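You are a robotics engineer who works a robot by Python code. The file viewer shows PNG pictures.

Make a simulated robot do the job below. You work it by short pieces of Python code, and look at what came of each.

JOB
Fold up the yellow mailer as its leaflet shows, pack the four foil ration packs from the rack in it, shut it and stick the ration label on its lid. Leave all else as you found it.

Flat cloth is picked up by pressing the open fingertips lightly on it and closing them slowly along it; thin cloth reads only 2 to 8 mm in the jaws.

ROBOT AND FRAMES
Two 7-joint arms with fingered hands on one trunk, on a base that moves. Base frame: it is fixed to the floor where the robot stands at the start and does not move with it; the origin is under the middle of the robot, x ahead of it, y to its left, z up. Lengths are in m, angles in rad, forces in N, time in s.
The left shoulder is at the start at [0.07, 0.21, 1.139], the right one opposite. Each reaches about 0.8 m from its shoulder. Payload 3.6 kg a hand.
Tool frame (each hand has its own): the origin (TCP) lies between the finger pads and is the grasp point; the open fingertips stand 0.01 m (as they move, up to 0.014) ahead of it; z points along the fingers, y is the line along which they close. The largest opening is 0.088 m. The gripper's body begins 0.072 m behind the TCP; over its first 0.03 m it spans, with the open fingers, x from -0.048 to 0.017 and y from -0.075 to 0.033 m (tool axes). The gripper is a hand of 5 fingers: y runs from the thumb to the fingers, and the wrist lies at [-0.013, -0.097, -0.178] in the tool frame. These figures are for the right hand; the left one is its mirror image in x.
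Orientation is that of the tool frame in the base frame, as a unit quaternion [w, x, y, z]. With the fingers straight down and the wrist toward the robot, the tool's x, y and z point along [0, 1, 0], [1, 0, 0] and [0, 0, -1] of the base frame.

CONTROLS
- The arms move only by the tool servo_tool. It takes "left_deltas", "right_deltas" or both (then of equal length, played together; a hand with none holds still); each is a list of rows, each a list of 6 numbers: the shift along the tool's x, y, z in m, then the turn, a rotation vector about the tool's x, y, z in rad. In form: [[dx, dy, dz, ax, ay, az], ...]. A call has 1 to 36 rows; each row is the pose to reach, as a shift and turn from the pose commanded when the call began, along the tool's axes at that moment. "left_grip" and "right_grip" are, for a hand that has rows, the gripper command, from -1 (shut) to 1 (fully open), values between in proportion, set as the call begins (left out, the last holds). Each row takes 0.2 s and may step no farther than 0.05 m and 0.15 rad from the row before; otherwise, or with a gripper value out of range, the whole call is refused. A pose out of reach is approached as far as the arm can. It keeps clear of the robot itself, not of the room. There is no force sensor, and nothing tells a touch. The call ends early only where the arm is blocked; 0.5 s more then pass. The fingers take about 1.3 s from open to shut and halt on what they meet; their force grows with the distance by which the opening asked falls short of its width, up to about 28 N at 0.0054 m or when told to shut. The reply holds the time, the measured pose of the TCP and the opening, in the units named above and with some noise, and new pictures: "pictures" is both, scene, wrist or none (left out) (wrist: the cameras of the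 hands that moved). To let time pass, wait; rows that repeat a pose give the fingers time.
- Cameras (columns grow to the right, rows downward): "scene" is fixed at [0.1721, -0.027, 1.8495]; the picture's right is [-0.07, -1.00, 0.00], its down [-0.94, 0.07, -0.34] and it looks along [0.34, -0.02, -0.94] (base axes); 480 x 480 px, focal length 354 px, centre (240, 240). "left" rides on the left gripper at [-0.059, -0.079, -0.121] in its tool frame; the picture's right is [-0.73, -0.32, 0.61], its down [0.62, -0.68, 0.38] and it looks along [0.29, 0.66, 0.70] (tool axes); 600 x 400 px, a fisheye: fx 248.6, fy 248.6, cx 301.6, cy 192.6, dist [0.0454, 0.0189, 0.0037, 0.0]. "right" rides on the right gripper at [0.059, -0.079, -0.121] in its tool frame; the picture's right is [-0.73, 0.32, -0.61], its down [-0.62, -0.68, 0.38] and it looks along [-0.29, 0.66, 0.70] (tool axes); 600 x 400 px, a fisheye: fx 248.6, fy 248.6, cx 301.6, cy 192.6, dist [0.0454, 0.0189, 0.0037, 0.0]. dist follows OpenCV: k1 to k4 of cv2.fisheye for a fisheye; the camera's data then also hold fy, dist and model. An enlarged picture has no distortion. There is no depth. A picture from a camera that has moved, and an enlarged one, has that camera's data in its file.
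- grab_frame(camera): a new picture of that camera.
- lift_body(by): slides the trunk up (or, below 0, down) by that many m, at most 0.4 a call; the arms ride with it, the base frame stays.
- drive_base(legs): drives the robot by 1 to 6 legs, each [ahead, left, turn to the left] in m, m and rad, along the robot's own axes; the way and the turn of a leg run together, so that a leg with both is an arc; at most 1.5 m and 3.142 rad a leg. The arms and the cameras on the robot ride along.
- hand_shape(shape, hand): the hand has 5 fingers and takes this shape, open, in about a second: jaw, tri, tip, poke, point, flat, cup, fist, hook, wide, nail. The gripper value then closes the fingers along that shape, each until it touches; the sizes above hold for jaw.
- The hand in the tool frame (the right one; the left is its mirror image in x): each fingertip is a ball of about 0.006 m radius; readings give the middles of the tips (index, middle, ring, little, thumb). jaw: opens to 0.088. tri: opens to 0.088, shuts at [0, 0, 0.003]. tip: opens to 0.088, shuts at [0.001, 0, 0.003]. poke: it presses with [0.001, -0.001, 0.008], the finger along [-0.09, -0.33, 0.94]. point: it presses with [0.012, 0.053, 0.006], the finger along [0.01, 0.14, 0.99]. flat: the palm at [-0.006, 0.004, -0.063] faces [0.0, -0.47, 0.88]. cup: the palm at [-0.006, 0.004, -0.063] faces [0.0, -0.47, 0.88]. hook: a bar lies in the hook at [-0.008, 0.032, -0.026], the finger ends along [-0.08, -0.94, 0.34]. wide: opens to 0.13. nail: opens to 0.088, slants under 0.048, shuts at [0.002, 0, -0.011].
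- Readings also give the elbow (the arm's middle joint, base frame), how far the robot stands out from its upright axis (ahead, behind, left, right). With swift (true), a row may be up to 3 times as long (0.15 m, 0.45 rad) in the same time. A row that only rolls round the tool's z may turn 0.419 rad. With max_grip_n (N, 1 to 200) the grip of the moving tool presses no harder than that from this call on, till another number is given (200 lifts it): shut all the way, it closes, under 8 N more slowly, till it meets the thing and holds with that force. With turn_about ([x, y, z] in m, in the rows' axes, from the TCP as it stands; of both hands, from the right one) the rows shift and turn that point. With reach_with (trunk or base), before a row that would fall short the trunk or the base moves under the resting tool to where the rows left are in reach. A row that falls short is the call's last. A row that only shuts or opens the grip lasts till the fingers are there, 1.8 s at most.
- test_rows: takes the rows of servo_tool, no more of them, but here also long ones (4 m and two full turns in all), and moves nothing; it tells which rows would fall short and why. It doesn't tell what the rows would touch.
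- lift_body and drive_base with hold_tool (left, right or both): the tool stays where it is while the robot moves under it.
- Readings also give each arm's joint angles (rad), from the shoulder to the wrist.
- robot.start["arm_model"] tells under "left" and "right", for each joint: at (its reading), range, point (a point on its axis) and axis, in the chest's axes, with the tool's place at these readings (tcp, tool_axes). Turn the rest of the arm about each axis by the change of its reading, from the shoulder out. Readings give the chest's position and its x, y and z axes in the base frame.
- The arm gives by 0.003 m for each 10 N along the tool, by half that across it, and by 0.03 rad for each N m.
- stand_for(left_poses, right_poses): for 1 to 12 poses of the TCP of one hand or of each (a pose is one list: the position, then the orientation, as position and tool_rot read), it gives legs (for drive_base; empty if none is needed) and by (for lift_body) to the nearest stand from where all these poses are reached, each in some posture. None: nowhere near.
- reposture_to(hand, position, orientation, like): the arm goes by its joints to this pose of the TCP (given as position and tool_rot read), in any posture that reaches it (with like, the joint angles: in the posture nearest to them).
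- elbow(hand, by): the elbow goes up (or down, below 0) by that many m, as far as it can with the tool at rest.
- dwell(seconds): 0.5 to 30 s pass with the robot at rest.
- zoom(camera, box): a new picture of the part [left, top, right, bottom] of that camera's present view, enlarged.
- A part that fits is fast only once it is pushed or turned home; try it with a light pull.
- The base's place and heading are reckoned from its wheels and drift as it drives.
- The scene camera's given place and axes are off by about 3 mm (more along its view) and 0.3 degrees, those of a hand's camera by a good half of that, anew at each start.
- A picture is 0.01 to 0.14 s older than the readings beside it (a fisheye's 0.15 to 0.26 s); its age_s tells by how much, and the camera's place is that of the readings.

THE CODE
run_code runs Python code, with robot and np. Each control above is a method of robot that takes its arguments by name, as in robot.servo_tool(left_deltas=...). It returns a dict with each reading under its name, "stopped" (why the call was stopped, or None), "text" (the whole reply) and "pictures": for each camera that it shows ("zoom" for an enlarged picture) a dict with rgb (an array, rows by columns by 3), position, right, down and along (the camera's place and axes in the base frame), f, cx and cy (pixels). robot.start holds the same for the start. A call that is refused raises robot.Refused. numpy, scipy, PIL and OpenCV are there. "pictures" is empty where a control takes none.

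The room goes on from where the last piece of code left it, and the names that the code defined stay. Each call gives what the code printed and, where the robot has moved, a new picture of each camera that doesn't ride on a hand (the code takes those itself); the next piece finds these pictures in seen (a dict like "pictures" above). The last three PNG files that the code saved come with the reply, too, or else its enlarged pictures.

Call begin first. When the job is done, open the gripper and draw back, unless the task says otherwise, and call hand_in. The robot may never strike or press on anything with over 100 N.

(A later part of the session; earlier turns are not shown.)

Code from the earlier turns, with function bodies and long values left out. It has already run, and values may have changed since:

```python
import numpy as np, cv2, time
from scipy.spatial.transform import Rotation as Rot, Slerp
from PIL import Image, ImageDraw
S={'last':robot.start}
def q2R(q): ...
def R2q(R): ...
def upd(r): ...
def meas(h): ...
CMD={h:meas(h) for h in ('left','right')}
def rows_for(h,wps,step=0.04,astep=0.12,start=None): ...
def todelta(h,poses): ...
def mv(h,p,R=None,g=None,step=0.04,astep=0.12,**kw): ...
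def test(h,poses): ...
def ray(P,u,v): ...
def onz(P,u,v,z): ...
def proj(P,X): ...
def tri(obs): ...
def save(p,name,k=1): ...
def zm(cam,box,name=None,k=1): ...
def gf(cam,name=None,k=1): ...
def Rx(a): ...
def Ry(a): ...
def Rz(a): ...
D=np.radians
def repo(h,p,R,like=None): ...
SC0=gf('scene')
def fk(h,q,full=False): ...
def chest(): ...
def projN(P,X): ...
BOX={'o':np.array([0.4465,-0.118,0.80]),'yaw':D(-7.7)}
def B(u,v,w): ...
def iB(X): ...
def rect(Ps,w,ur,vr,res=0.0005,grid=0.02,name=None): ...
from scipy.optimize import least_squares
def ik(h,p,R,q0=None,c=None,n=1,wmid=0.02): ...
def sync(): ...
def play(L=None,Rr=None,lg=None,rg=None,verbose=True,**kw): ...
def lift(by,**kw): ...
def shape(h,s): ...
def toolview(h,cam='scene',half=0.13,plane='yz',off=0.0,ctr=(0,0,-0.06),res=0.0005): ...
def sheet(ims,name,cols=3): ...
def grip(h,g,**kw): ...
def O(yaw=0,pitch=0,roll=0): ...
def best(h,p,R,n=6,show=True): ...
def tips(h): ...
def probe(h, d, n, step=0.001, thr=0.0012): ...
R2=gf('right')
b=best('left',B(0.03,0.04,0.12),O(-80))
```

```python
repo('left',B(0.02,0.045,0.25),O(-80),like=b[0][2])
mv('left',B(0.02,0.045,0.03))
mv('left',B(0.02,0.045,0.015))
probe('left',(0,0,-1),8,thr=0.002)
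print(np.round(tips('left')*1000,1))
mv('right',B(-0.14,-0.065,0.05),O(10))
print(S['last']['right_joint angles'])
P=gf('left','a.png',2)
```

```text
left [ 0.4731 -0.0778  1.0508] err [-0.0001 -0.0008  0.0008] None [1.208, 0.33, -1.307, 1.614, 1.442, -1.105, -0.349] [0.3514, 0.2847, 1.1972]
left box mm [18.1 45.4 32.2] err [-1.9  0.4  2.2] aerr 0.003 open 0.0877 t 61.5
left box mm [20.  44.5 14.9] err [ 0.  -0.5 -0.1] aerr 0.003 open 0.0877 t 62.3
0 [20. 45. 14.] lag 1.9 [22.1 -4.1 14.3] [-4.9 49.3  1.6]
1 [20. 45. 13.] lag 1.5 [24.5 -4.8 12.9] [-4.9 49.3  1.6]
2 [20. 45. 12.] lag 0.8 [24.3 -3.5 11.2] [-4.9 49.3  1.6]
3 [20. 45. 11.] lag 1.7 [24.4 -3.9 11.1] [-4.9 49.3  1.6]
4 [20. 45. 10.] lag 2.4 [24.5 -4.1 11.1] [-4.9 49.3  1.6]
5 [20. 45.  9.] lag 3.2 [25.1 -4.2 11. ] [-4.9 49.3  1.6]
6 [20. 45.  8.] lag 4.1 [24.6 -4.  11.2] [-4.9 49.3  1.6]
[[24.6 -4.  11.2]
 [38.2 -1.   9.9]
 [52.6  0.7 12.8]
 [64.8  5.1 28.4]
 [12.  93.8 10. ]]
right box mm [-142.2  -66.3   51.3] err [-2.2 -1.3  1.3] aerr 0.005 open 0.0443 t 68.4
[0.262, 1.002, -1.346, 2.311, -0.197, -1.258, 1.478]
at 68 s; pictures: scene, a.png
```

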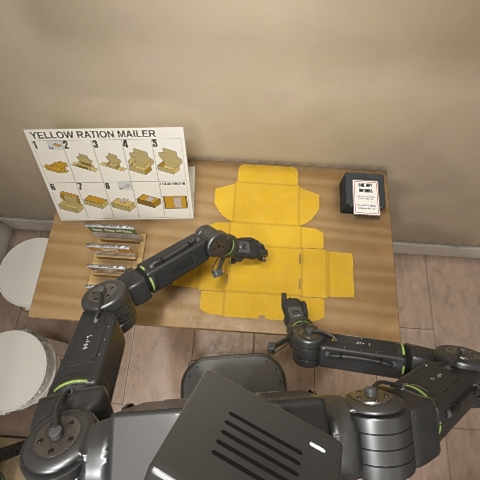

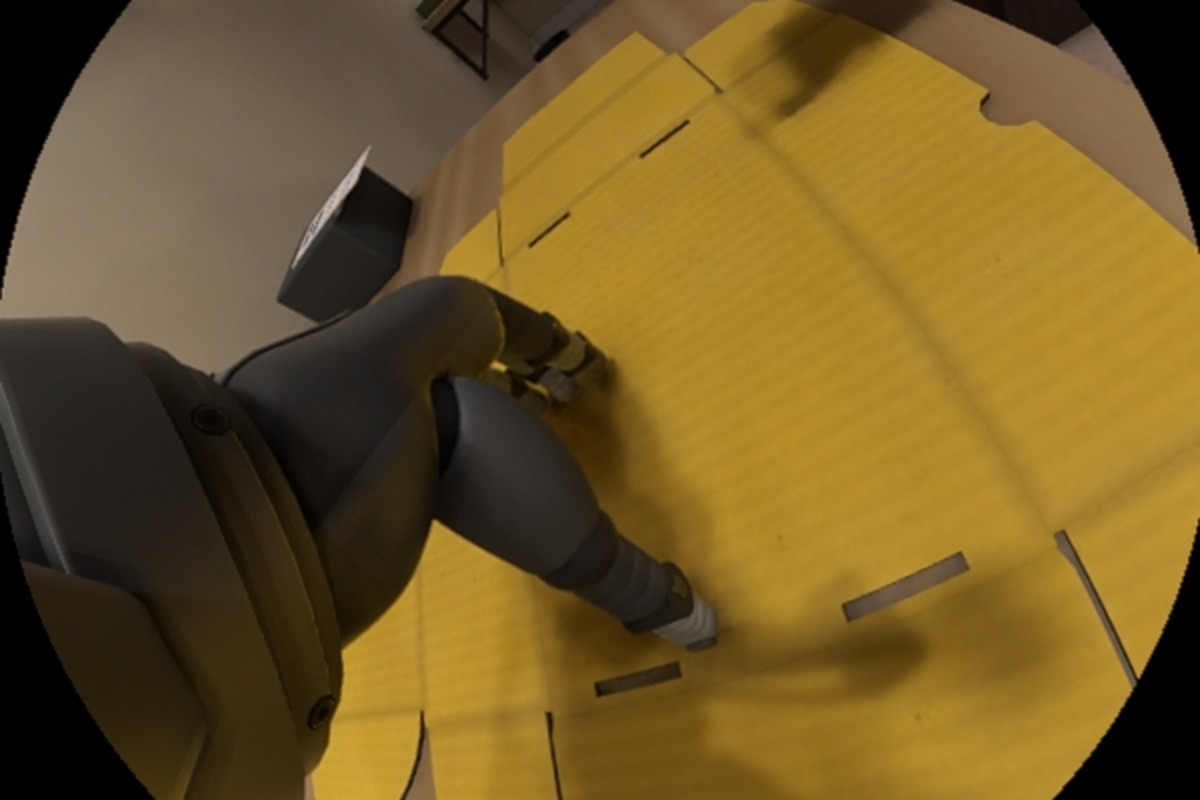

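```python
def PT(tp,bp,R): return (B(*bp)-R@np.array(tp,float),R)
def go(h,poses,g=None,step=0.04,astep=0.12,**kw):
    rows=rows_for(h,poses,step,astep)
    return play(L=rows,lg=g,**kw) if h=='left' else play(Rr=rows,rg=g,**kw)
def probe(h,d,n,step=0.001,thr=0.0012,k=0):
    d=Rz(BOX['yaw'])@np.array(d,float)
    for i in range(n):
        mv(h,CMD[h][0]+d*step,verbose=False)
        e=(CMD[h][0]-meas(h)[0])@d
        print(i,np.round(iB(CMD[h][0])*1000,1),'lag %.1f'%(e*1000),np.round(tips(h)[k]*1000,1),np.round(np.array(S['last'][h+'_fingertips'][k])*1000,1))
        if e>thr or not S['ok']: break
TH=np.array(S['last']['right_fingertips'][4]); print(TH)
R=O(10,-5)
go('right',[PT(TH,(-0.167,-0.065,0.02),R)])
go('right',[PT(TH,(-0.167,-0.065,0.011),R)])
probe('right',(0,0,-1),9,thr=0.002,k=4)
P=gf('right'); c=proj(P,B(-0.16,-0.065,0.005)); zm('right',[c[0]-50,c[1]-50,c[0]+50,c[1]+50],'a.png')
print(np.round(tips('right')*1000,1))
```

```text
[-0.0001 -0.0282 -0.0114]
right box mm [-140.4  -61.    12.7] err [-2.  -1.2  1.6] aerr 0.004 open 0.0444 t 69.2
right box mm [-140.1  -61.7    3.9] err [-1.7 -1.8  1.8] aerr 0.004 open 0.0444 t 70.0
0 [-138.4  -59.9    1.1] lag 0.2 [-167.9  -66.2   11.2] [  0.6 -28.8 -12.5]
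1 [-138.4  -59.9    0.1] lag -0.6 [-168.4  -64.     9.5] [  0.6 -28.8 -12.5]
2 [-138.4  -59.9   -0.9] lag 0.2 [-168.3  -63.9    9.2] [  0.6 -28.8 -12.5]
3 [-138.4  -59.9   -1.9] lag 1.5 [-169.4  -65.1    9.5] [  0.6 -28.8 -12.5]
4 [-138.4  -59.9   -2.9] lag -0.6 [-168.1  -65.5    6.4] [  0.6 -28.8 -12.5]
5 [-138.4  -59.9   -3.9] lag 0.3 [-168.   -65.4    6.4] [  0.6 -28.8 -12.5]
6 [-138.4  -59.9   -4.9] lag 1.1 [-167.5  -65.3    6.2] [  0.3 -28.2 -12.4]
7 [-138.4  -59.9   -5.9] lag 2.0 [-167.7  -65.2    6.2] [  0.3 -28.2 -12.4]
8 [-138.4  -59.9   -6.9] lag 5.4 [-167.6  -65.3    7.1] [ -0.7 -28.  -10.9]
[[-112.9  -54.3    9.9]
 [-143.3  -68.5   37.3]
 [-145.2  -81.6   44.4]
 [-145.1  -91.3   49.3]
 [-167.6  -65.3    7.1]]
at 75 s; pictures: scene, a.png
```

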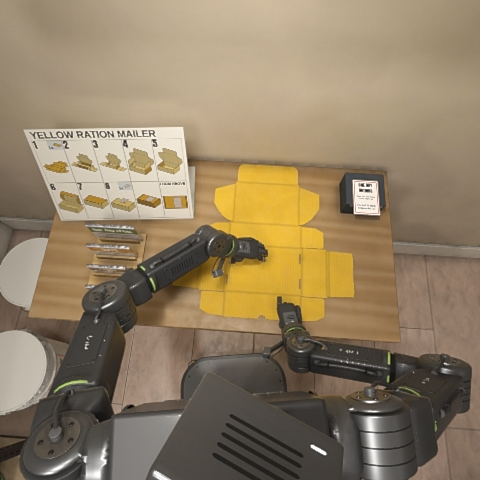

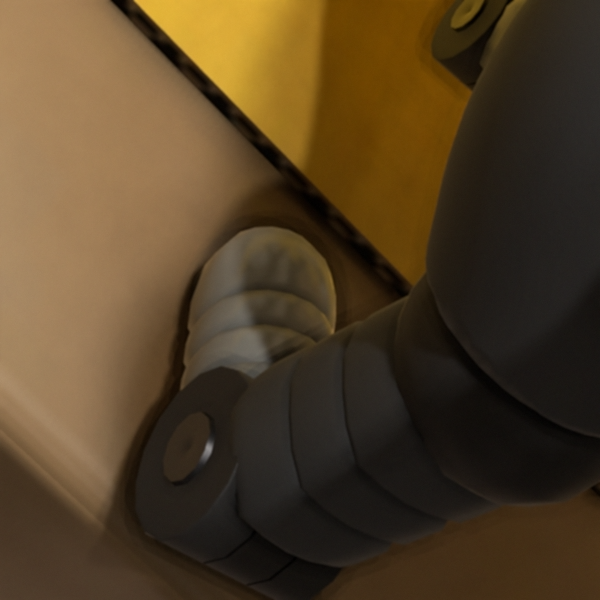

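```python
TH=np.array([0.0,-0.0284,-0.0118])
R=O(10,-8)
go('right',[PT(TH,(-0.165,-0.065,0.0045),R)])
ims=[]
def closeup(h,bp,s=40):
    P=gf(h); c=proj(P,B(*bp)); return Image.fromarray(zm(h,[c[0]-s,c[1]-s,c[0]+s,c[1]+s])['rgb']).resize((500,500)).point(lambda v:int(255*(v/255)**0.7))
for u in (-0.160,-0.157,-0.154,-0.151):
    go('right',[PT(TH,(u,-0.065,0.0045),R)],verbose=False); print(u,np.round(tips('right')[[0,4]]*1000,1).tolist(),S['last']['right_fingertips'][4])
    robot.dwell(seconds=0.5); ims.append(closeup('right',(-0.152,-0.06,0.005)))
sheet(ims,'a.png',2)
```

```text
right box mm [-134.1  -59.5   -0.2] err [1.6 0.4 3. ] aerr 0.009 open 0.0446 t 76.1
-0.16 [[-105.1, -54.4, 11.7], [-160.0, -63.5, 6.8]] [0.0012, -0.0281, -0.0117]
-0.157 [[-102.3, -54.6, 12.6], [-158.1, -65.5, 7.8]] [-0.0005, -0.0291, -0.0121]
-0.154 [[-100.7, -54.6, 11.4], [-157.2, -64.9, 4.9]] [0.0003, -0.03, -0.0105]
-0.151 [[-99.6, -54.7, 12.2], [-156.2, -64.6, 5.9]] [0.0009, -0.03, -0.0106]
at 81 s; pictures: scene, a.png
```

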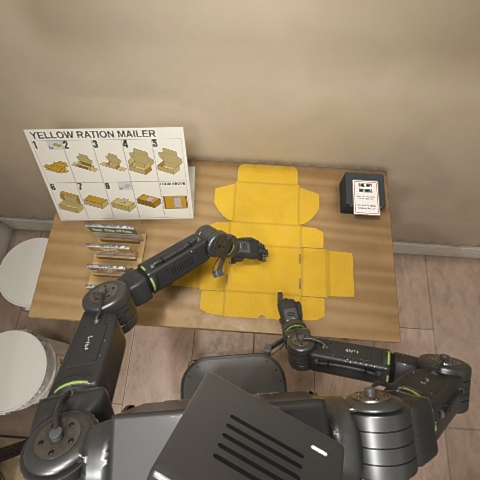

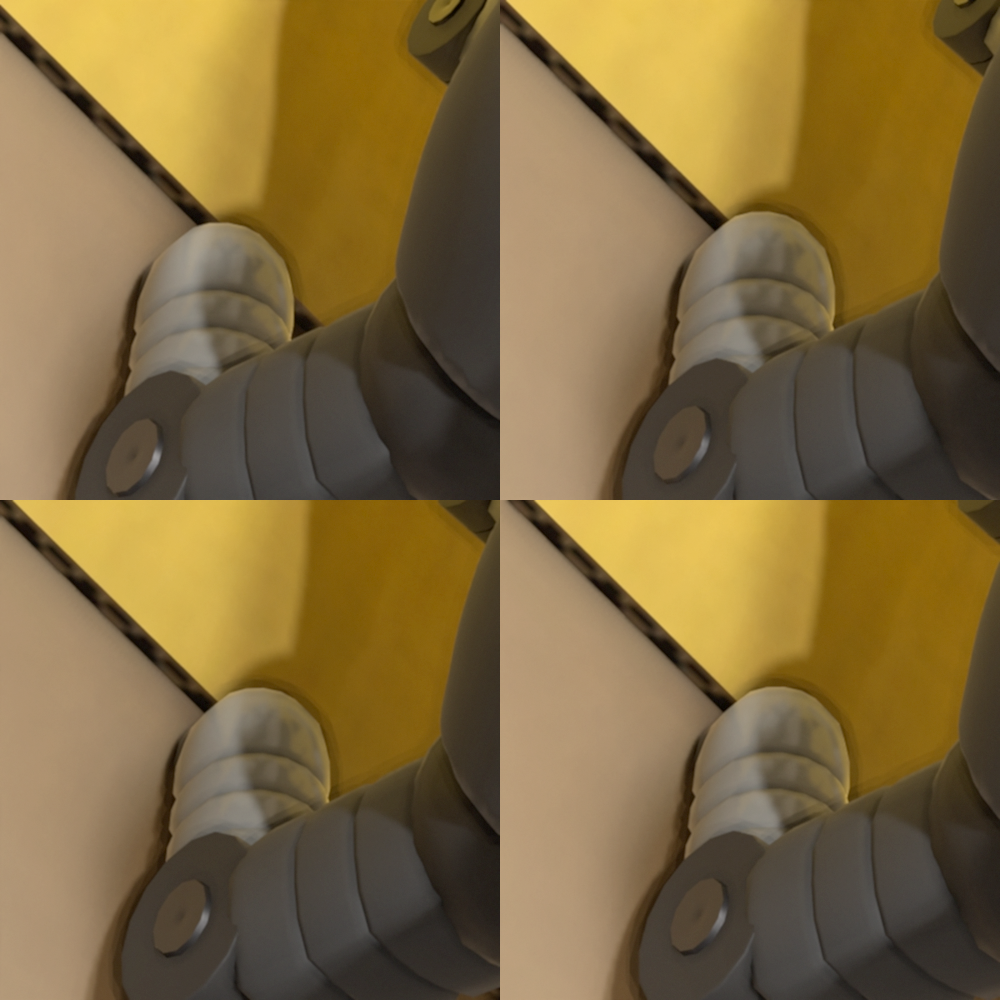

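```python
ims=[]
for w in (0.008,0.012,0.016,0.022):
    u=-0.0755-np.sqrt(0.0765**2-(w-0.003)**2)
    go('right',[PT(TH,(u,-0.065,w),R)],verbose=False); print(u,w,np.round(tips('right')[[0,4]]*1000,1).tolist(),S['last']['right_fingertips'][4])
    robot.dwell(seconds=0.5); ims.append(closeup('right',(u,-0.06,w),60))
sheet(ims,'a.png',2)
P=gf('left','b.png',2)
```

```text
-0.15183642642932665 0.008 [[-97.9, -54.3, 12.8], [-153.8, -64.1, 6.2]] [0.0007, -0.0293, -0.0106]
-0.1514687435726036 0.012 [[-98.7, -55.7, 17.7], [-153.5, -65.5, 12.8]] [0.0004, -0.028, -0.0121]
-0.1508873331535212 0.016 [[-96.7, -55.5, 20.8], [-152.9, -65.6, 16.0]] [0.0005, -0.0294, -0.0124]
-0.14960296890138747 0.022 [[-93.6, -54.9, 26.9], [-149.2, -65.3, 21.5]] [0.0001, -0.029, -0.0118]
at 86 s; pictures: scene, a.png, b.png
```

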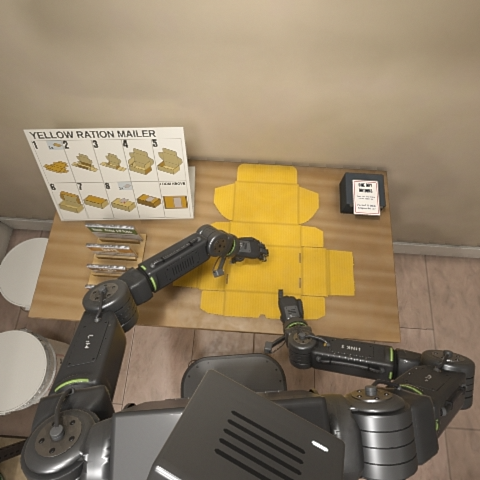

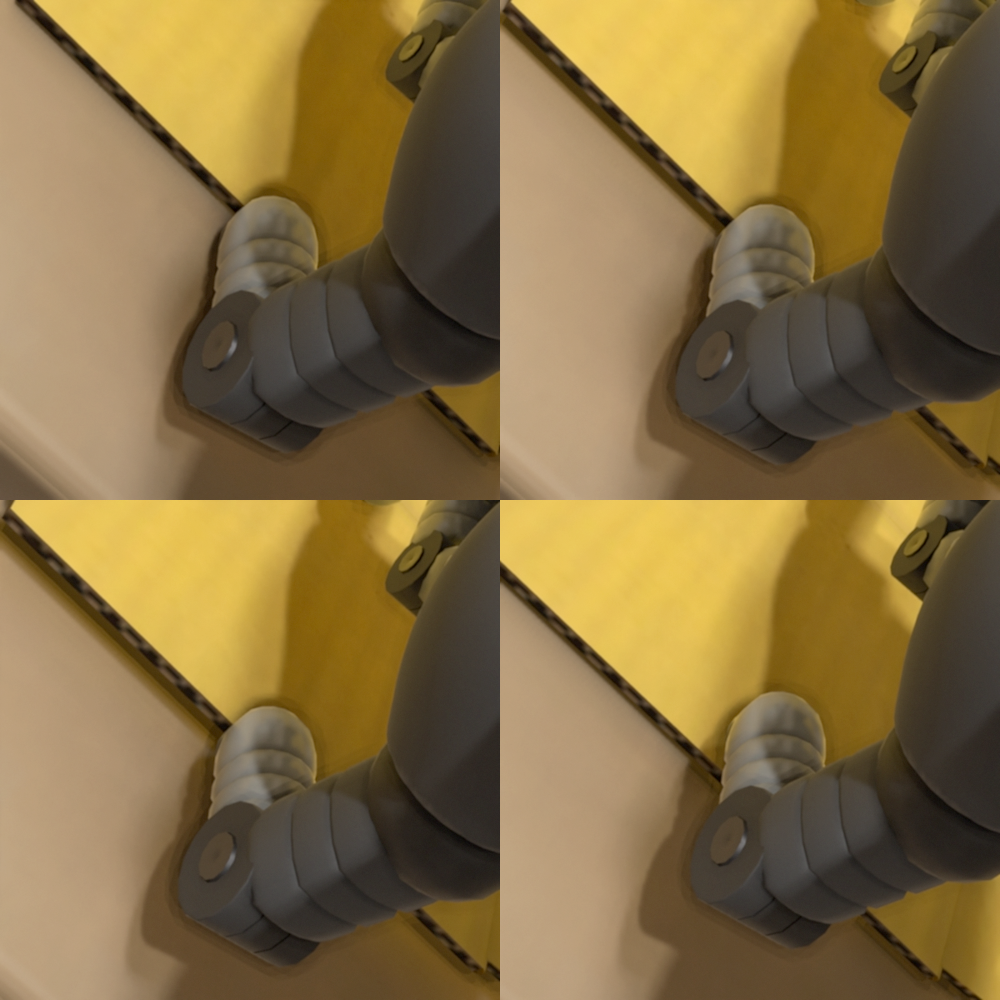

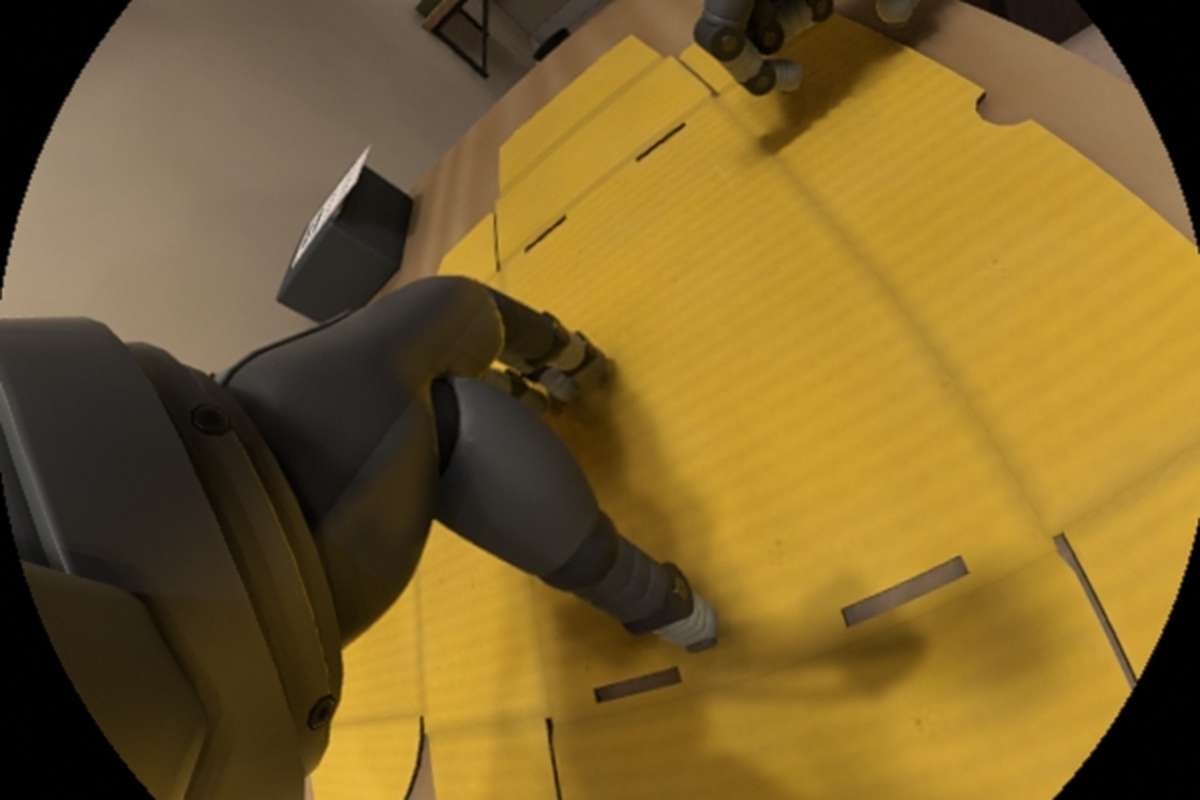

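```python
mv('right',CMD['right'][0]+[0,0,0.05]); mv('left',CMD['left'][0]+[0,0,0.05])
ANG=['F','Bk','FL','FR','BL','BR','SL','SR','RL','RR','IL','IR','Lid','WL','WR','T']
A0={k:0. for k in ANG}
def panels(A):
    # polygons in box frame (m), on the inner face; returns dict name->Nx3
    out={}; t=3.
    def fr(o,e,n,ang):  # o hinge origin, e outward dir, n inner normal -> rotated
        c,s=np.cos(D(ang)),np.sin(D(ang)); return c*e+s*n, c*n-s*e
    eu,ev,ew=np.eye(3); o0=np.array([0,0,t])
    def poly(o,e,l,pts): return np.array([o+e*a+l*b for a,b in pts])/1000
    out['floor']=poly(o0,eu,ev,[(-74,-116),(-74,116),(74,116),(74,-116)])
    for s,sn in ((1,'L'),(-1,'R')):
        for q in (1,-1): out['slot'+sn+str(q)]=poly(o0,eu*q,ev*s,[(24,107.3),(55,107.3),(55,112),(24,112)])
    for q,nm,en in ((-1,'F','F'),(1,'Bk','B')):
        o=o0+eu*74*q; e,n=fr(o,eu*q,ew,A[nm])
        if q<0: out[nm]=poly(o,e,ev,[(0,-113.5),(75.5,-113.5),(75.5,-11),(68,-8),(65,0),(68,8),(75.5,11),(75.5,113.5),(0,113.5)])
        else: out[nm]=poly(o,e,ev,[(0,-113.5),(75.5,-113.5),(75.5,113.5),(0,113.5)])
        for s,sn in ((1,'L'),(-1,'R')):
            oe=o+ev*s*113.5; e2,n2=fr(oe,ev*s,n,A[en+sn])
            out[en+sn]=poly(oe,e2,e,[(0,3.5),(66,3.5),(69.5,7),(69.5,57.5),(45,70),(0,73.5)])
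        if q>0:
            ol=o+e*75.5; el,nl=fr(ol,e,n,A['Lid'])
            out['Lid']=poly(ol,el,ev,[(0,-105.5),(146,-105.5),(146,105.5),(0,105.5)])
            for s,sn in ((1,'L'),(-1,'R')):
                ow=ol+ev*s*105.5; e2,n2=fr(ow,ev*s,nl,A['W'+sn])
                out['W'+sn]=poly(ow,e2,el,[(0,3),(10,4.5),(22,10),(33,19),(44,31),(55,45.5),(65.8,64.5),(65.8,115.5),(0,139)])
            ot=ol+el*146; et,nt=fr(ot,el,nl,A['T'])
            out['T']=poly(ot,et,ev,[(0,-100.5),(48,-100.5),(56,-99),(63,-94),(68,-87),(69.5,-79),(69.5,79),(68,87),(63,94),(56,99),(48,100.5),(0,100.5)])
    for s,sn in ((1,'L'),(-1,'R')):
        o=o0+ev*s*116; e,n=fr(o,ev*s,ew,A['S'+sn])
        out['S'+sn]=poly(o,e,eu,[(0,-75.5),(76,-75.5),(76,75.5),(0,75.5)])
        o=o+e*76; e,n=fr(o,e,n,A['R'+sn])
        out['R'+sn]=poly(o,e,eu,[(0,-72),(8,-72),(8,72),(0,72)])
        o=o+e*8; e,n=fr(o,e,n,A['I'+sn])
        out['I'+sn]=poly(o,e,eu,[(0,-71.5),(72,-68.7),(72,-53),(75,-51),(75,-27),(72,-25),(72,25),(75,27),(75,51),(72,53),(72,68.7),(0,71.5)])
    return out
def overlay(P,A,name=None,k=2,col=(255,0,0,170),gam=1):
    im=Image.fromarray(P['rgb'])
    if gam!=1: im=im.point(lambda v:int(255*(v/255)**gam))
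    im=im.resize((int(im.width*k),int(im.height*k)),Image.LANCZOS); d=ImageDraw.Draw(im,'RGBA')
    for nm,pl in panels(A).items():
        pl=np.vstack([pl,pl[:1]]); pts=np.vstack([np.linspace(pl[i],pl[i+1],8) for i in range(len(pl)-1)])
        X=pts@Rz(BOX['yaw']).T+BOX['o']
        if P.get('model')!='fisheye' and ((X-P['position'])@P['along']).min()<0.01: continue
        a,b=projN(P,X); d.line(list(zip(a*k,b*k)),fill=col,width=1)
    if name: im.save(name)
    return im
views=[]
def addview(h): 
    robot.dwell(seconds=0.5); P=gf(h); P['h']=h; P['tool']=meas(h); views.append(P); return P
go('right',[(B(-0.05,-0.30,0.08),O(60))]); addview('right')
go('left',[(B(-0.03,0.22,0.08),O(-70))]); addview('left')
go('right',[(B(0.1,-0.2,0.10),O(90))]); addview('right')
go('left',[(B(0.1,0.15,0.10),O(-90))]); addview('left')
go('right',[(B(-0.06,-0.14,0.10),O(20))]); addview('right')
go('right',[(B(-0.05,-0.34,0.15),O(60))]); addview('right')
go('left',[(B(-0.06,0.1,0.10),O(-20))]); addview('left')
go('left',[(B(-0.1,0.34,0.2),O(-50))]); addview('left')
SM2=zm('scene',[165,145,360,340]); SM2['h']='scene'
overlay(SM2,A0,'a.png')
sheet([overlay(v,A0,k=0.9) for v in views],'b.png',3)
```

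```text
right box mm [-118.8  -61.5   63.4] err [ 1.5 -1.7 -0.9] aerr 0.002 open 0.0444 t 87.2
left box mm [20.2 47.3 57.8] err [ 0.2  2.3 -0.2] aerr 0.003 open 0.0877 t 88.2
right box mm [ -52.  -298.    77.5] err [-2.   2.  -2.5] aerr 0.004 open 0.0444 t 90.9
left box mm [-28.7 220.1  82.2] err [1.3 0.1 2.2] aerr 0.004 open 0.088 t 92.9
right box mm [ 100.6 -199.    98.9] err [ 0.6  1.  -1.1] aerr 0.003 open 0.0444 t 95.8
left box mm [ 98.9 149.9 100.2] err [-1.1 -0.1  0.2] aerr 0.004 open 0.088 t 97.9
right box mm [ -60.7 -141.5  100.4] err [-0.7 -1.5  0.4] aerr 0.006 open 0.0444 t 101.2
right box mm [ -48.5 -337.9  149.3] err [ 1.5  2.1 -0.7] aerr 0.005 open 0.0444 t 104.2
left box mm [-60.8  99.8 101.7] err [-0.8 -0.2  1.7] aerr 0.005 open 0.088 t 107.5
left box mm [-99.6 340.2 203. ] err [0.4 0.2 3. ] aerr 0.002 open 0.088 t 110.0
at 111 s; pictures: scene, a.png, b.png
```

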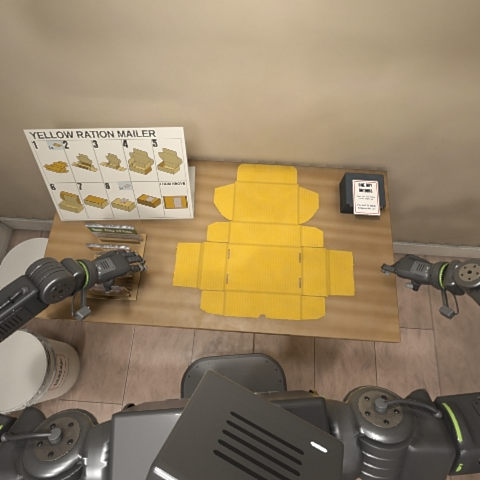

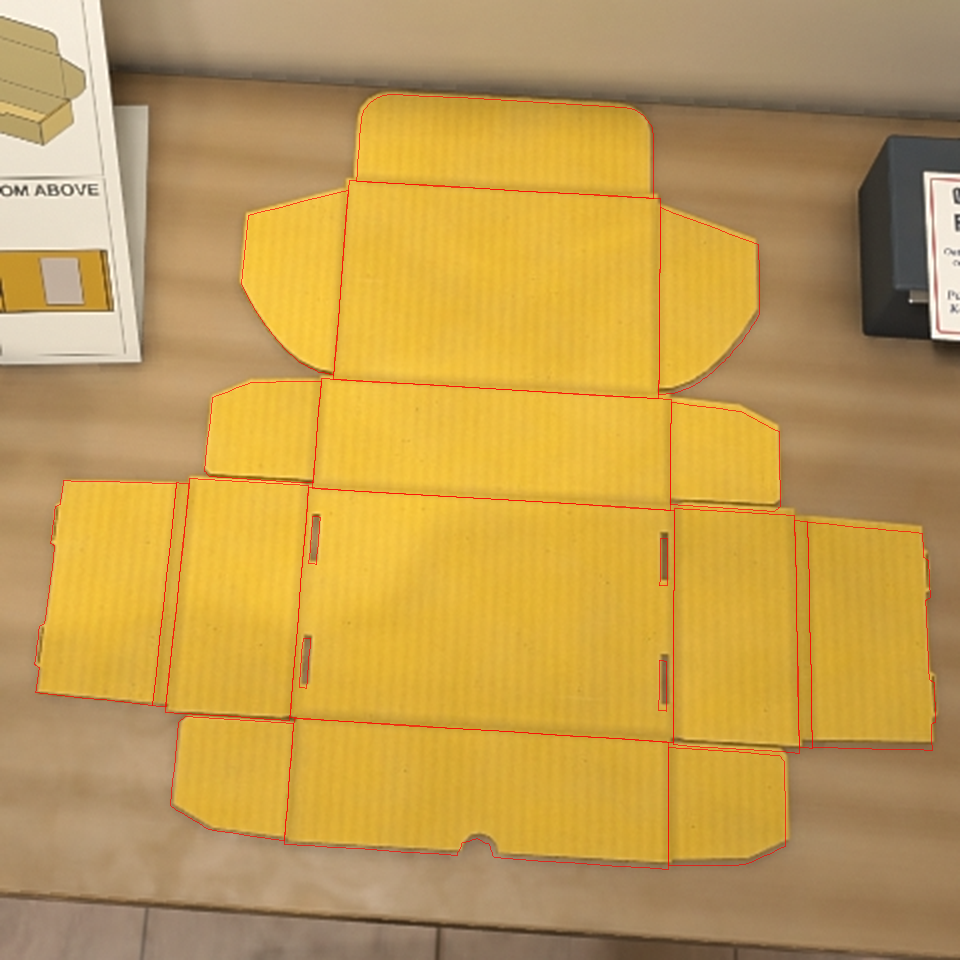

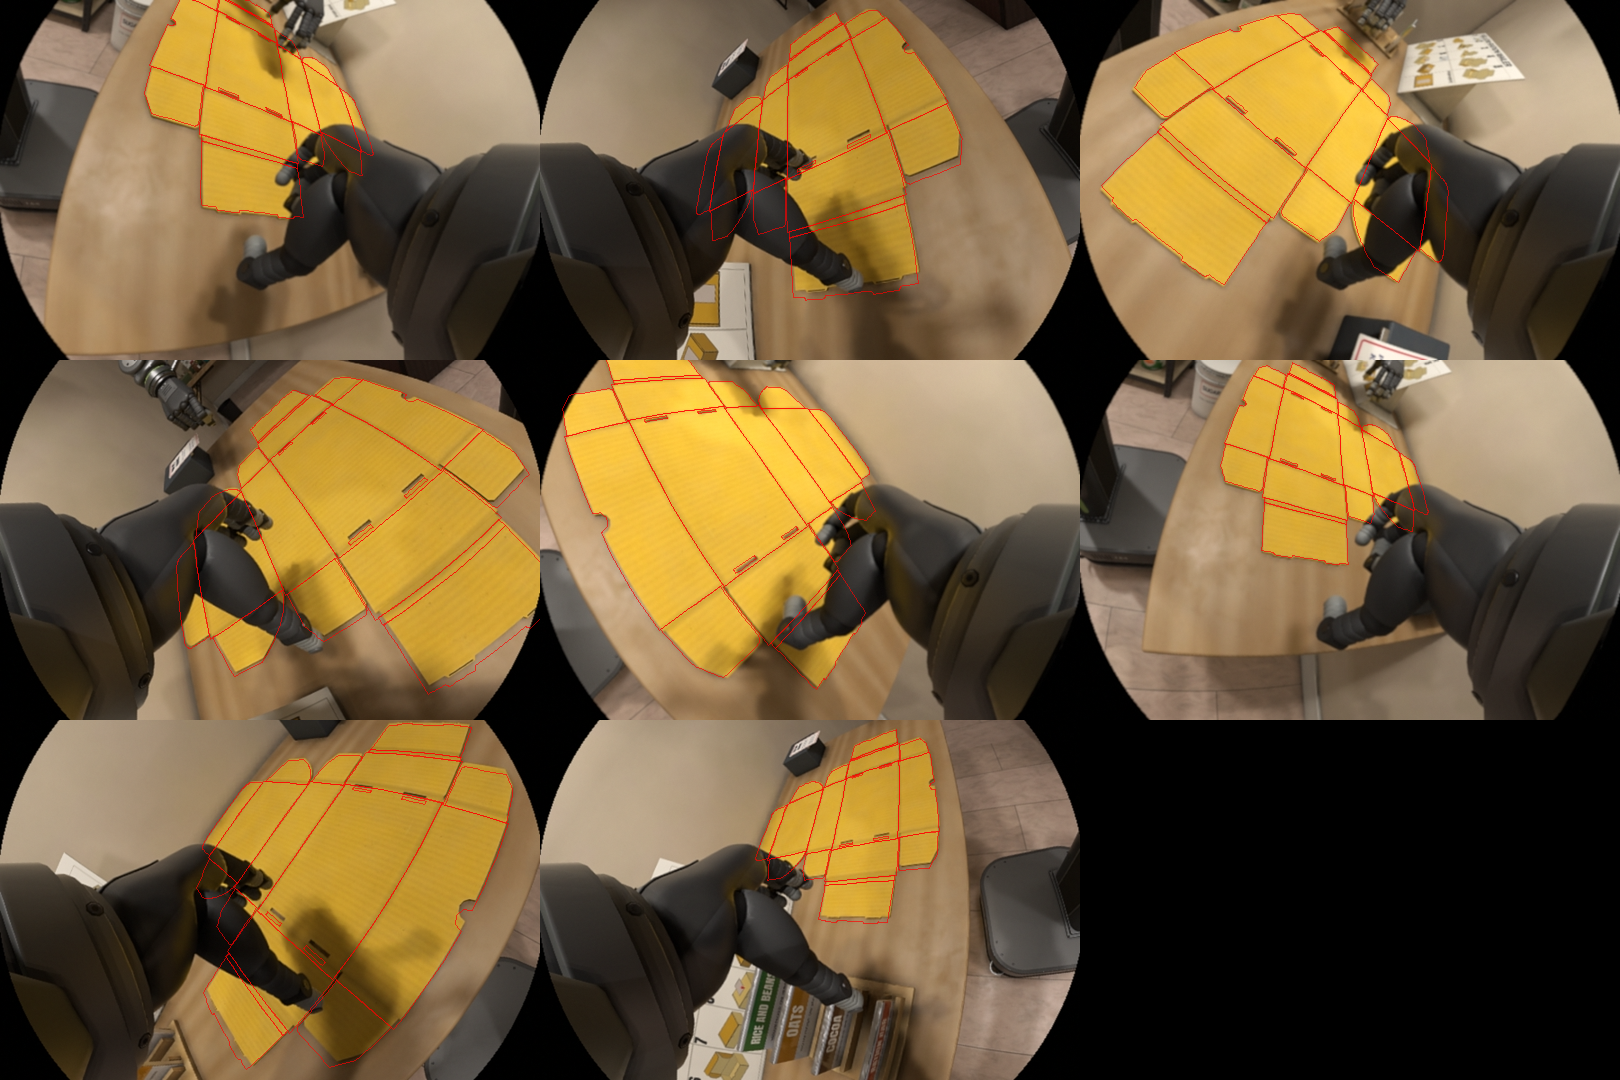

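```python
from scipy import ndimage as ndi
def ymask(P):
    hsv=cv2.cvtColor(cv2.GaussianBlur(P['rgb'],(3,3),0.6),cv2.COLOR_RGB2HSV)
    return hsv
def raysN(P,u,v):
    x=(u-P['cx'])/P['f']; y=(v-P['cy'])/P.get('fy',P['f'])
    if P.get('model')=='fisheye':
        td=np.hypot(x,y); t=td.copy(); k=P['dist']
        for _ in range(25): t=td/(1+k[0]*t**2+k[1]*t**4+k[2]*t**6+k[3]*t**8)
        s=np.sin(t)/np.maximum(td,1e-9); d=np.c_[x*s,y*s,np.cos(t)]
    else: d=np.c_[x,y,np.ones_like(x)]
    return d/np.linalg.norm(d,axis=1)[:,None]
res_=0.00025
img=np.zeros((2800,2800),np.uint8)
for nm,pl in panels(A0).items():
    if not nm.startswith('slot'): cv2.fillPoly(img,[np.round((pl[:,[1,0]]+[0.35,0.25])/res_).astype(np.int32)],1)
img=cv2.morphologyEx(img,cv2.MORPH_CLOSE,np.ones((25,25),np.uint8))
SDF=(ndi.distance_transform_edt(img==0)-ndi.distance_transform_edt(img==1))*res_
obs=[];dbg=[]
for P in views+[SM2]:
    rgb=P['rgb'].astype(float); yl=cv2.GaussianBlur((rgb[...,0]+rgb[...,1])/2-rgb[...,2],(3,3),0.5)
    hsv=ymask(P); core=(hsv[...,1]>170)&(hsv[...,2]>110)&(hsv[...,0]>17)&(hsv[...,0]<32)
    lab,n=ndi.label(core); core=lab==(np.argmax(np.bincount(lab.ravel())[1:])+1); core=ndi.binary_fill_holes(core)
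    hi=ndi.maximum_filter(yl,7); 
    out=~ndi.binary_dilation(core,iterations=2)
    lo=ndi.uniform_filter(yl*out,9)/np.maximum(ndi.uniform_filter(out*1.,9),1e-3)
    m=ndi.binary_dilation(core,iterations=2)&(yl>(hi+lo)/2)|ndi.binary_erosion(core,iterations=2)
    e=m&~ndi.binary_erosion(m,border_value=1)
    vv,uu=np.nonzero(e); gy,gx=np.gradient(ndi.gaussian_filter(m*1.,1.5)); g=np.c_[gx[vv,uu],gy[vv,uu]]; g/=np.maximum(np.linalg.norm(g,axis=1),1e-9)[:,None]
    o=np.clip(np.round(np.c_[uu,vv]-5*g).astype(int),0,[m.shape[1]-1,m.shape[0]-1]); c=hsv[o[:,1],o[:,0]]
    ok=(c[:,2]>100)&(c[:,1]>55)&(c[:,1]<150)
    uv=np.c_[uu,vv]+0.5-0.45*g; uv=uv[ok][::2]
    obs.append((P,raysN(P,uv[:,0],uv[:,1]))); dbg.append(len(uv))
print(dbg)
HI={'scene':0,'left':1,'right':2}
def resid(x):
    out=[]
    for P,d in obs:
        c=x[4+6*HI[P['h']]:10+6*HI[P['h']]]; Rc=np.c_[P['right'],P['down'],P['along']]
        o=P['position']+Rc@c[:3]; dd=d@(Rc@Rot.from_rotvec(c[3:]).as_matrix()).T
        s=(0.803-o[2])/dd[:,2]; X=o+dd*s[:,None]
        Y=(X-[x[0],x[1],0])@Rz(x[2])/x[3]
        sd=ndi.map_coordinates(SDF,[(Y[:,0]+0.25)/res_,(Y[:,1]+0.35)/res_],order=1,mode='nearest')
        out.append(sd/(0.0006+0.7*s/P['f']/np.abs(dd[:,2]))*0.3)
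    pr=np.r_[x[4:7]/0.004,x[7:10]/D(0.3),x[10:13]/0.002,x[13:16]/D(0.2),x[16:19]/0.002,x[19:22]/D(0.2)]
    return np.r_[np.concatenate(out),pr*0.6]
x0=np.r_[BOX['o'][:2],BOX['yaw'],1,np.zeros(18)]
s=least_squares(resid,x0,loss='soft_l1',f_scale=0.5,x_scale=0.001,diff_step=None)
x=s.x; print(x[:2],np.degrees(x[2]),x[3]); print(x[4:].reshape(3,6)*[1000,1000,1000,57.3,57.3,57.3]); print(np.median(np.abs(s.fun))/0.3,np.median(np.abs(resid(x0)))/0.3)
```

```text
[259, 278, 419, 379, 330, 312, 346, 315, 778]
[ 0.4476 -0.1236] -7.329198447144942 0.990214145476178
[[ 0.6355  1.0577  7.4174 -0.087   0.2     0.1076]
 [-0.3872  2.1931  0.7823  0.0677 -0.1859  0.1351]
 [-0.0055  0.8763 -0.1477 -0.0499  0.309  -0.169 ]]
0.2854303766224703 0.9997954751268078
at 111 s; pictures: none, as the robot has not moved
```

```python
CAL={h:x[4+6*i:10+6*i].copy() for h,i in HI.items()}; SCL=x[3]
BOX['o']=np.array([x[0],x[1],0.8]); BOX['yaw']=x[2]
def cal(P,h):
    if P.get('cal'): return P
    c=CAL[h]; Rc=np.c_[P['right'],P['down'],P['along']]; P=dict(P)
    P['position']=P['position']+Rc@c[:3]; R2=Rc@Rot.from_rotvec(c[3:]).as_matrix()
    P['right'],P['down'],P['along']=R2.T; P['cal']=True; P['h']=h; return P
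def zm(cam,box,name=None,k=1):
    P=cal(robot.zoom(camera=cam,box=[float(b) for b in box])['pictures']['zoom'],cam)
    if name: save(P,name,k)
    return P
def gf(cam,name=None,k=1):
    P=cal(robot.grab_frame(camera=cam)['pictures'][cam],cam)
    if name: save(P,name,k)
    return P
_pan=panels
def panels(A):
    o=_pan(A)
    for k in o: o[k]=(o[k]-[0,0,0.003])*SCL+[0,0,0.003]
    return o
print(onz(SC0,*proj(cal(SC0,'scene'),[0.55,-0.05,1.15]),1.15))
SC1=gf('scene'); ims=[]
for h in ('left','right'):
    p,R=meas(h); c=proj(SC1,p); P=zm('scene',[c[0]-40,c[1]-40,c[0]+40,c[1]+40])
    im=Image.fromarray(P['rgb']); d=ImageDraw.Draw(im)
    for t in S['last'][h+'_fingertips']:
        a=proj(P,p+R@np.array(t)); d.ellipse([a[0]-3,a[1]-3,a[0]+3,a[1]+3],outline='red')
    ims.append(im)
sheet(ims,'a.png',2)
sheet([overlay(cal(v,v['h']),A0,k=0.9) for v in views[1:7]],'b.png',3)
```

```text
[ 0.5541 -0.0466  1.15  ]
at 111 s; pictures: a.png, b.png
```

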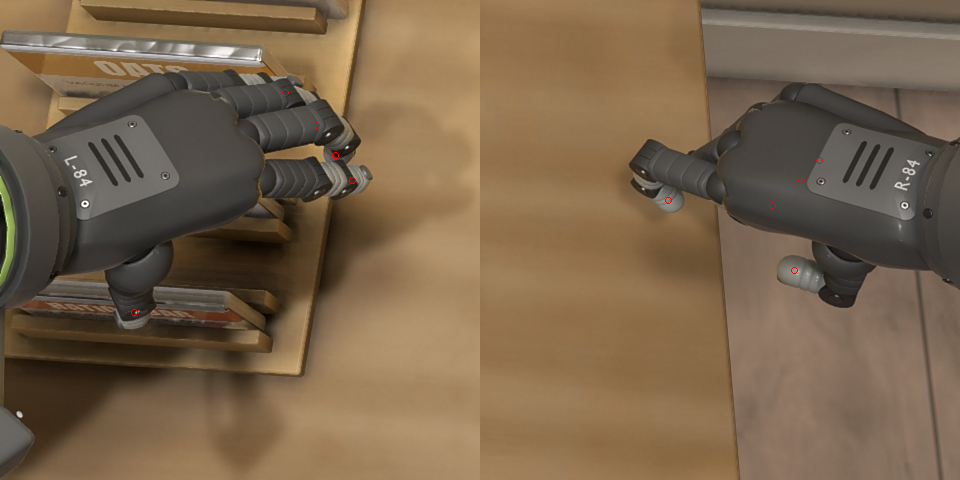

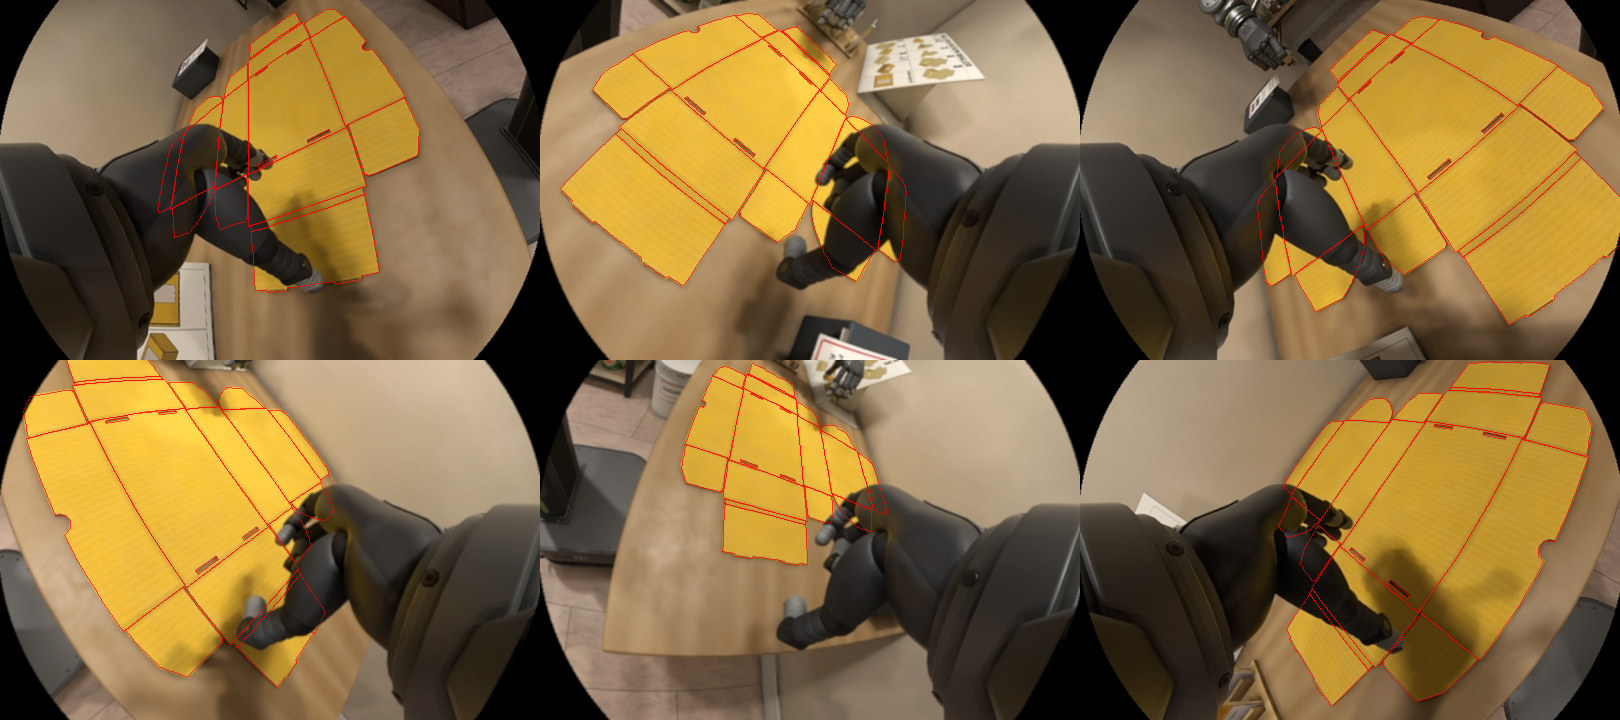

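```python
def arc(u0,r,th,sgn=-1,w0=0.003): return u0+sgn*r*np.cos(D(th)), w0+r*np.sin(D(th))
play(L=rows_for('left',[(B(0.02,0.02,0.15),O(-85)),(B(0.02,0.02,0.02),O(-85))]),Rr=rows_for('right',[PT(TH,(-0.162,-0.028,0.1),O(15,-8)),PT(TH,(-0.162,-0.028,0.02),O(15,-8))]))
mv('left',B(0.02,0.02,0.007),step=0.005)
go('right',[PT(TH,(-0.158,-0.028,0.0055),O(15,-8))],step=0.005)
print(np.round(tips('right')[[0,4]]*1000,1).tolist())
go('right',[PT(TH,(-0.147,-0.028,0.0055),O(15,-8))],step=0.003)
print(np.round(tips('right')[[0,4]]*1000,1).tolist())
ps=[]
for th in (5,9,13,18,24,30):
    u,w=arc(-0.0733,0.074,th); ps.append(PT(TH,(u,-0.028,w),O(15,-8-th*0.3)))
go('right',ps)
print(np.round(tips('right')[[0,4]]*1000,1).tolist())
robot.dwell(seconds=0.5)
A=dict(A0,F=28)
sheet([overlay(gf('left'),A,k=1.3),overlay(gf('right'),A,k=1.3)],'a.png',2)
```

```text
left box mm [19.8 21.3 22.4] err [-0.2  1.3  2.4] aerr 0.005 open 0.088 t 114.0
right box mm [-132.3  -21.2   13.4] err [ 0.9 -0.9  1.1] aerr 0.002 open 0.0444 t 114.0
left box mm [19.9 20.4 11.3] err [-0.1  0.4  4.3] aerr 0.010 open 0.0868 t 115.1
right box mm [-130.7  -20.7   -1. ] err [-1.4 -0.4  1.2] aerr 0.003 open 0.0444 t 116.4
[[-105.5, -13.2, 11.9], [-160.0, -28.5, 6.7]]
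right box mm [-122.   -21.2   -0.6] err [-3.7 -0.9  1.6] aerr 0.007 open 0.0449 t 117.9
[[-96.7, -13.7, 12.2], [-152.8, -27.7, 7.0]]
right box mm [-111.4  -18.8   37. ] err [-3.5  1.3 -0. ] aerr 0.005 open 0.0443 t 119.7
[[-88.4, -11.9, 53.8], [-142.0, -25.6, 40.1]]
at 120 s; pictures: scene, a.png
```

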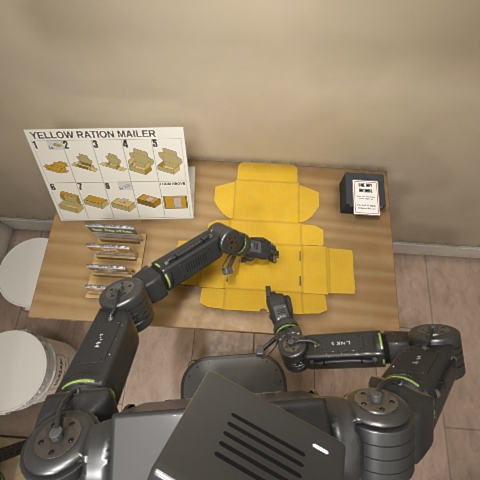

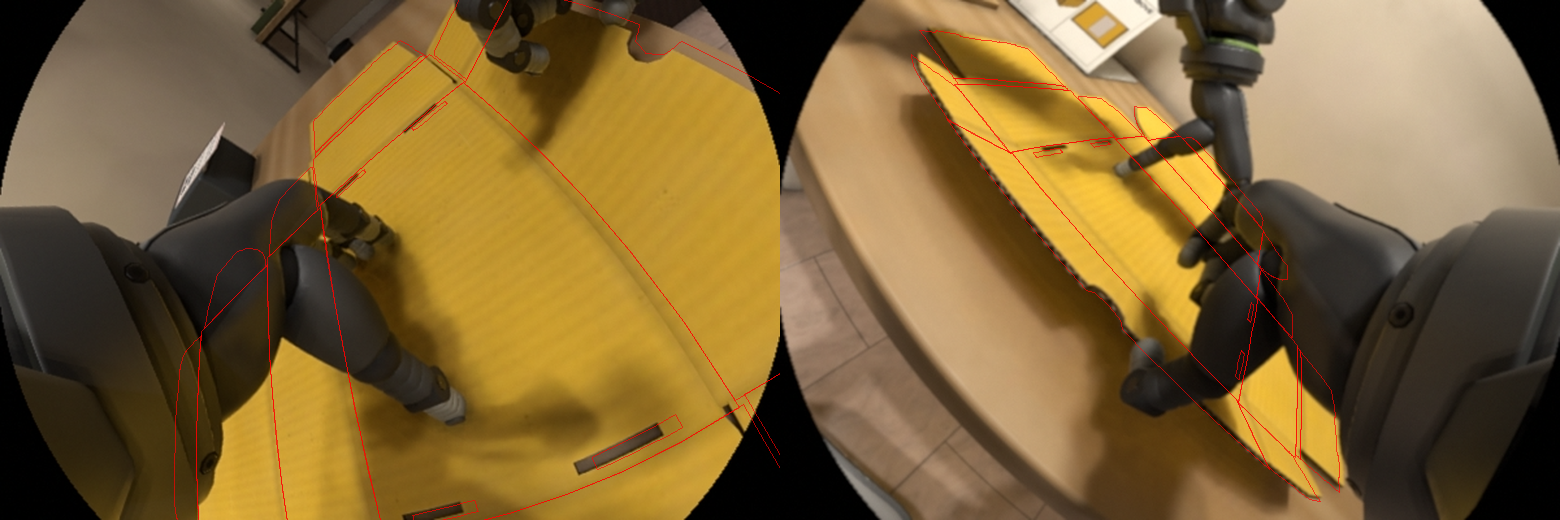

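```python
ps=[]
for th in (34,38,43,49,55,62,70,78):
    u,w=arc(-0.0700,0.074,th); ps.append(PT(TH,(u,-0.028,w),O(15,-17)))
go('right',ps)
print(np.round(tips('right')[[0,4]]*1000,1).tolist())
robot.dwell(seconds=0.5)
A=dict(A0,F=70)
sheet([overlay(gf('left'),A,k=1.3),overlay(gf('right'),A,k=1.3)],'a.png',2)
overlay(zm('scene',[165,145,360,340]),A,'b.png')
```

```text
right box mm [-58.1 -19.1  73.8] err [-2.3  1.   1.4] aerr 0.004 open 0.0443 t 122.5
[[-35.2, -12.4, 90.7], [-87.1, -27.7, 76.8]]
at 123 s; pictures: scene, a.png, b.png
```

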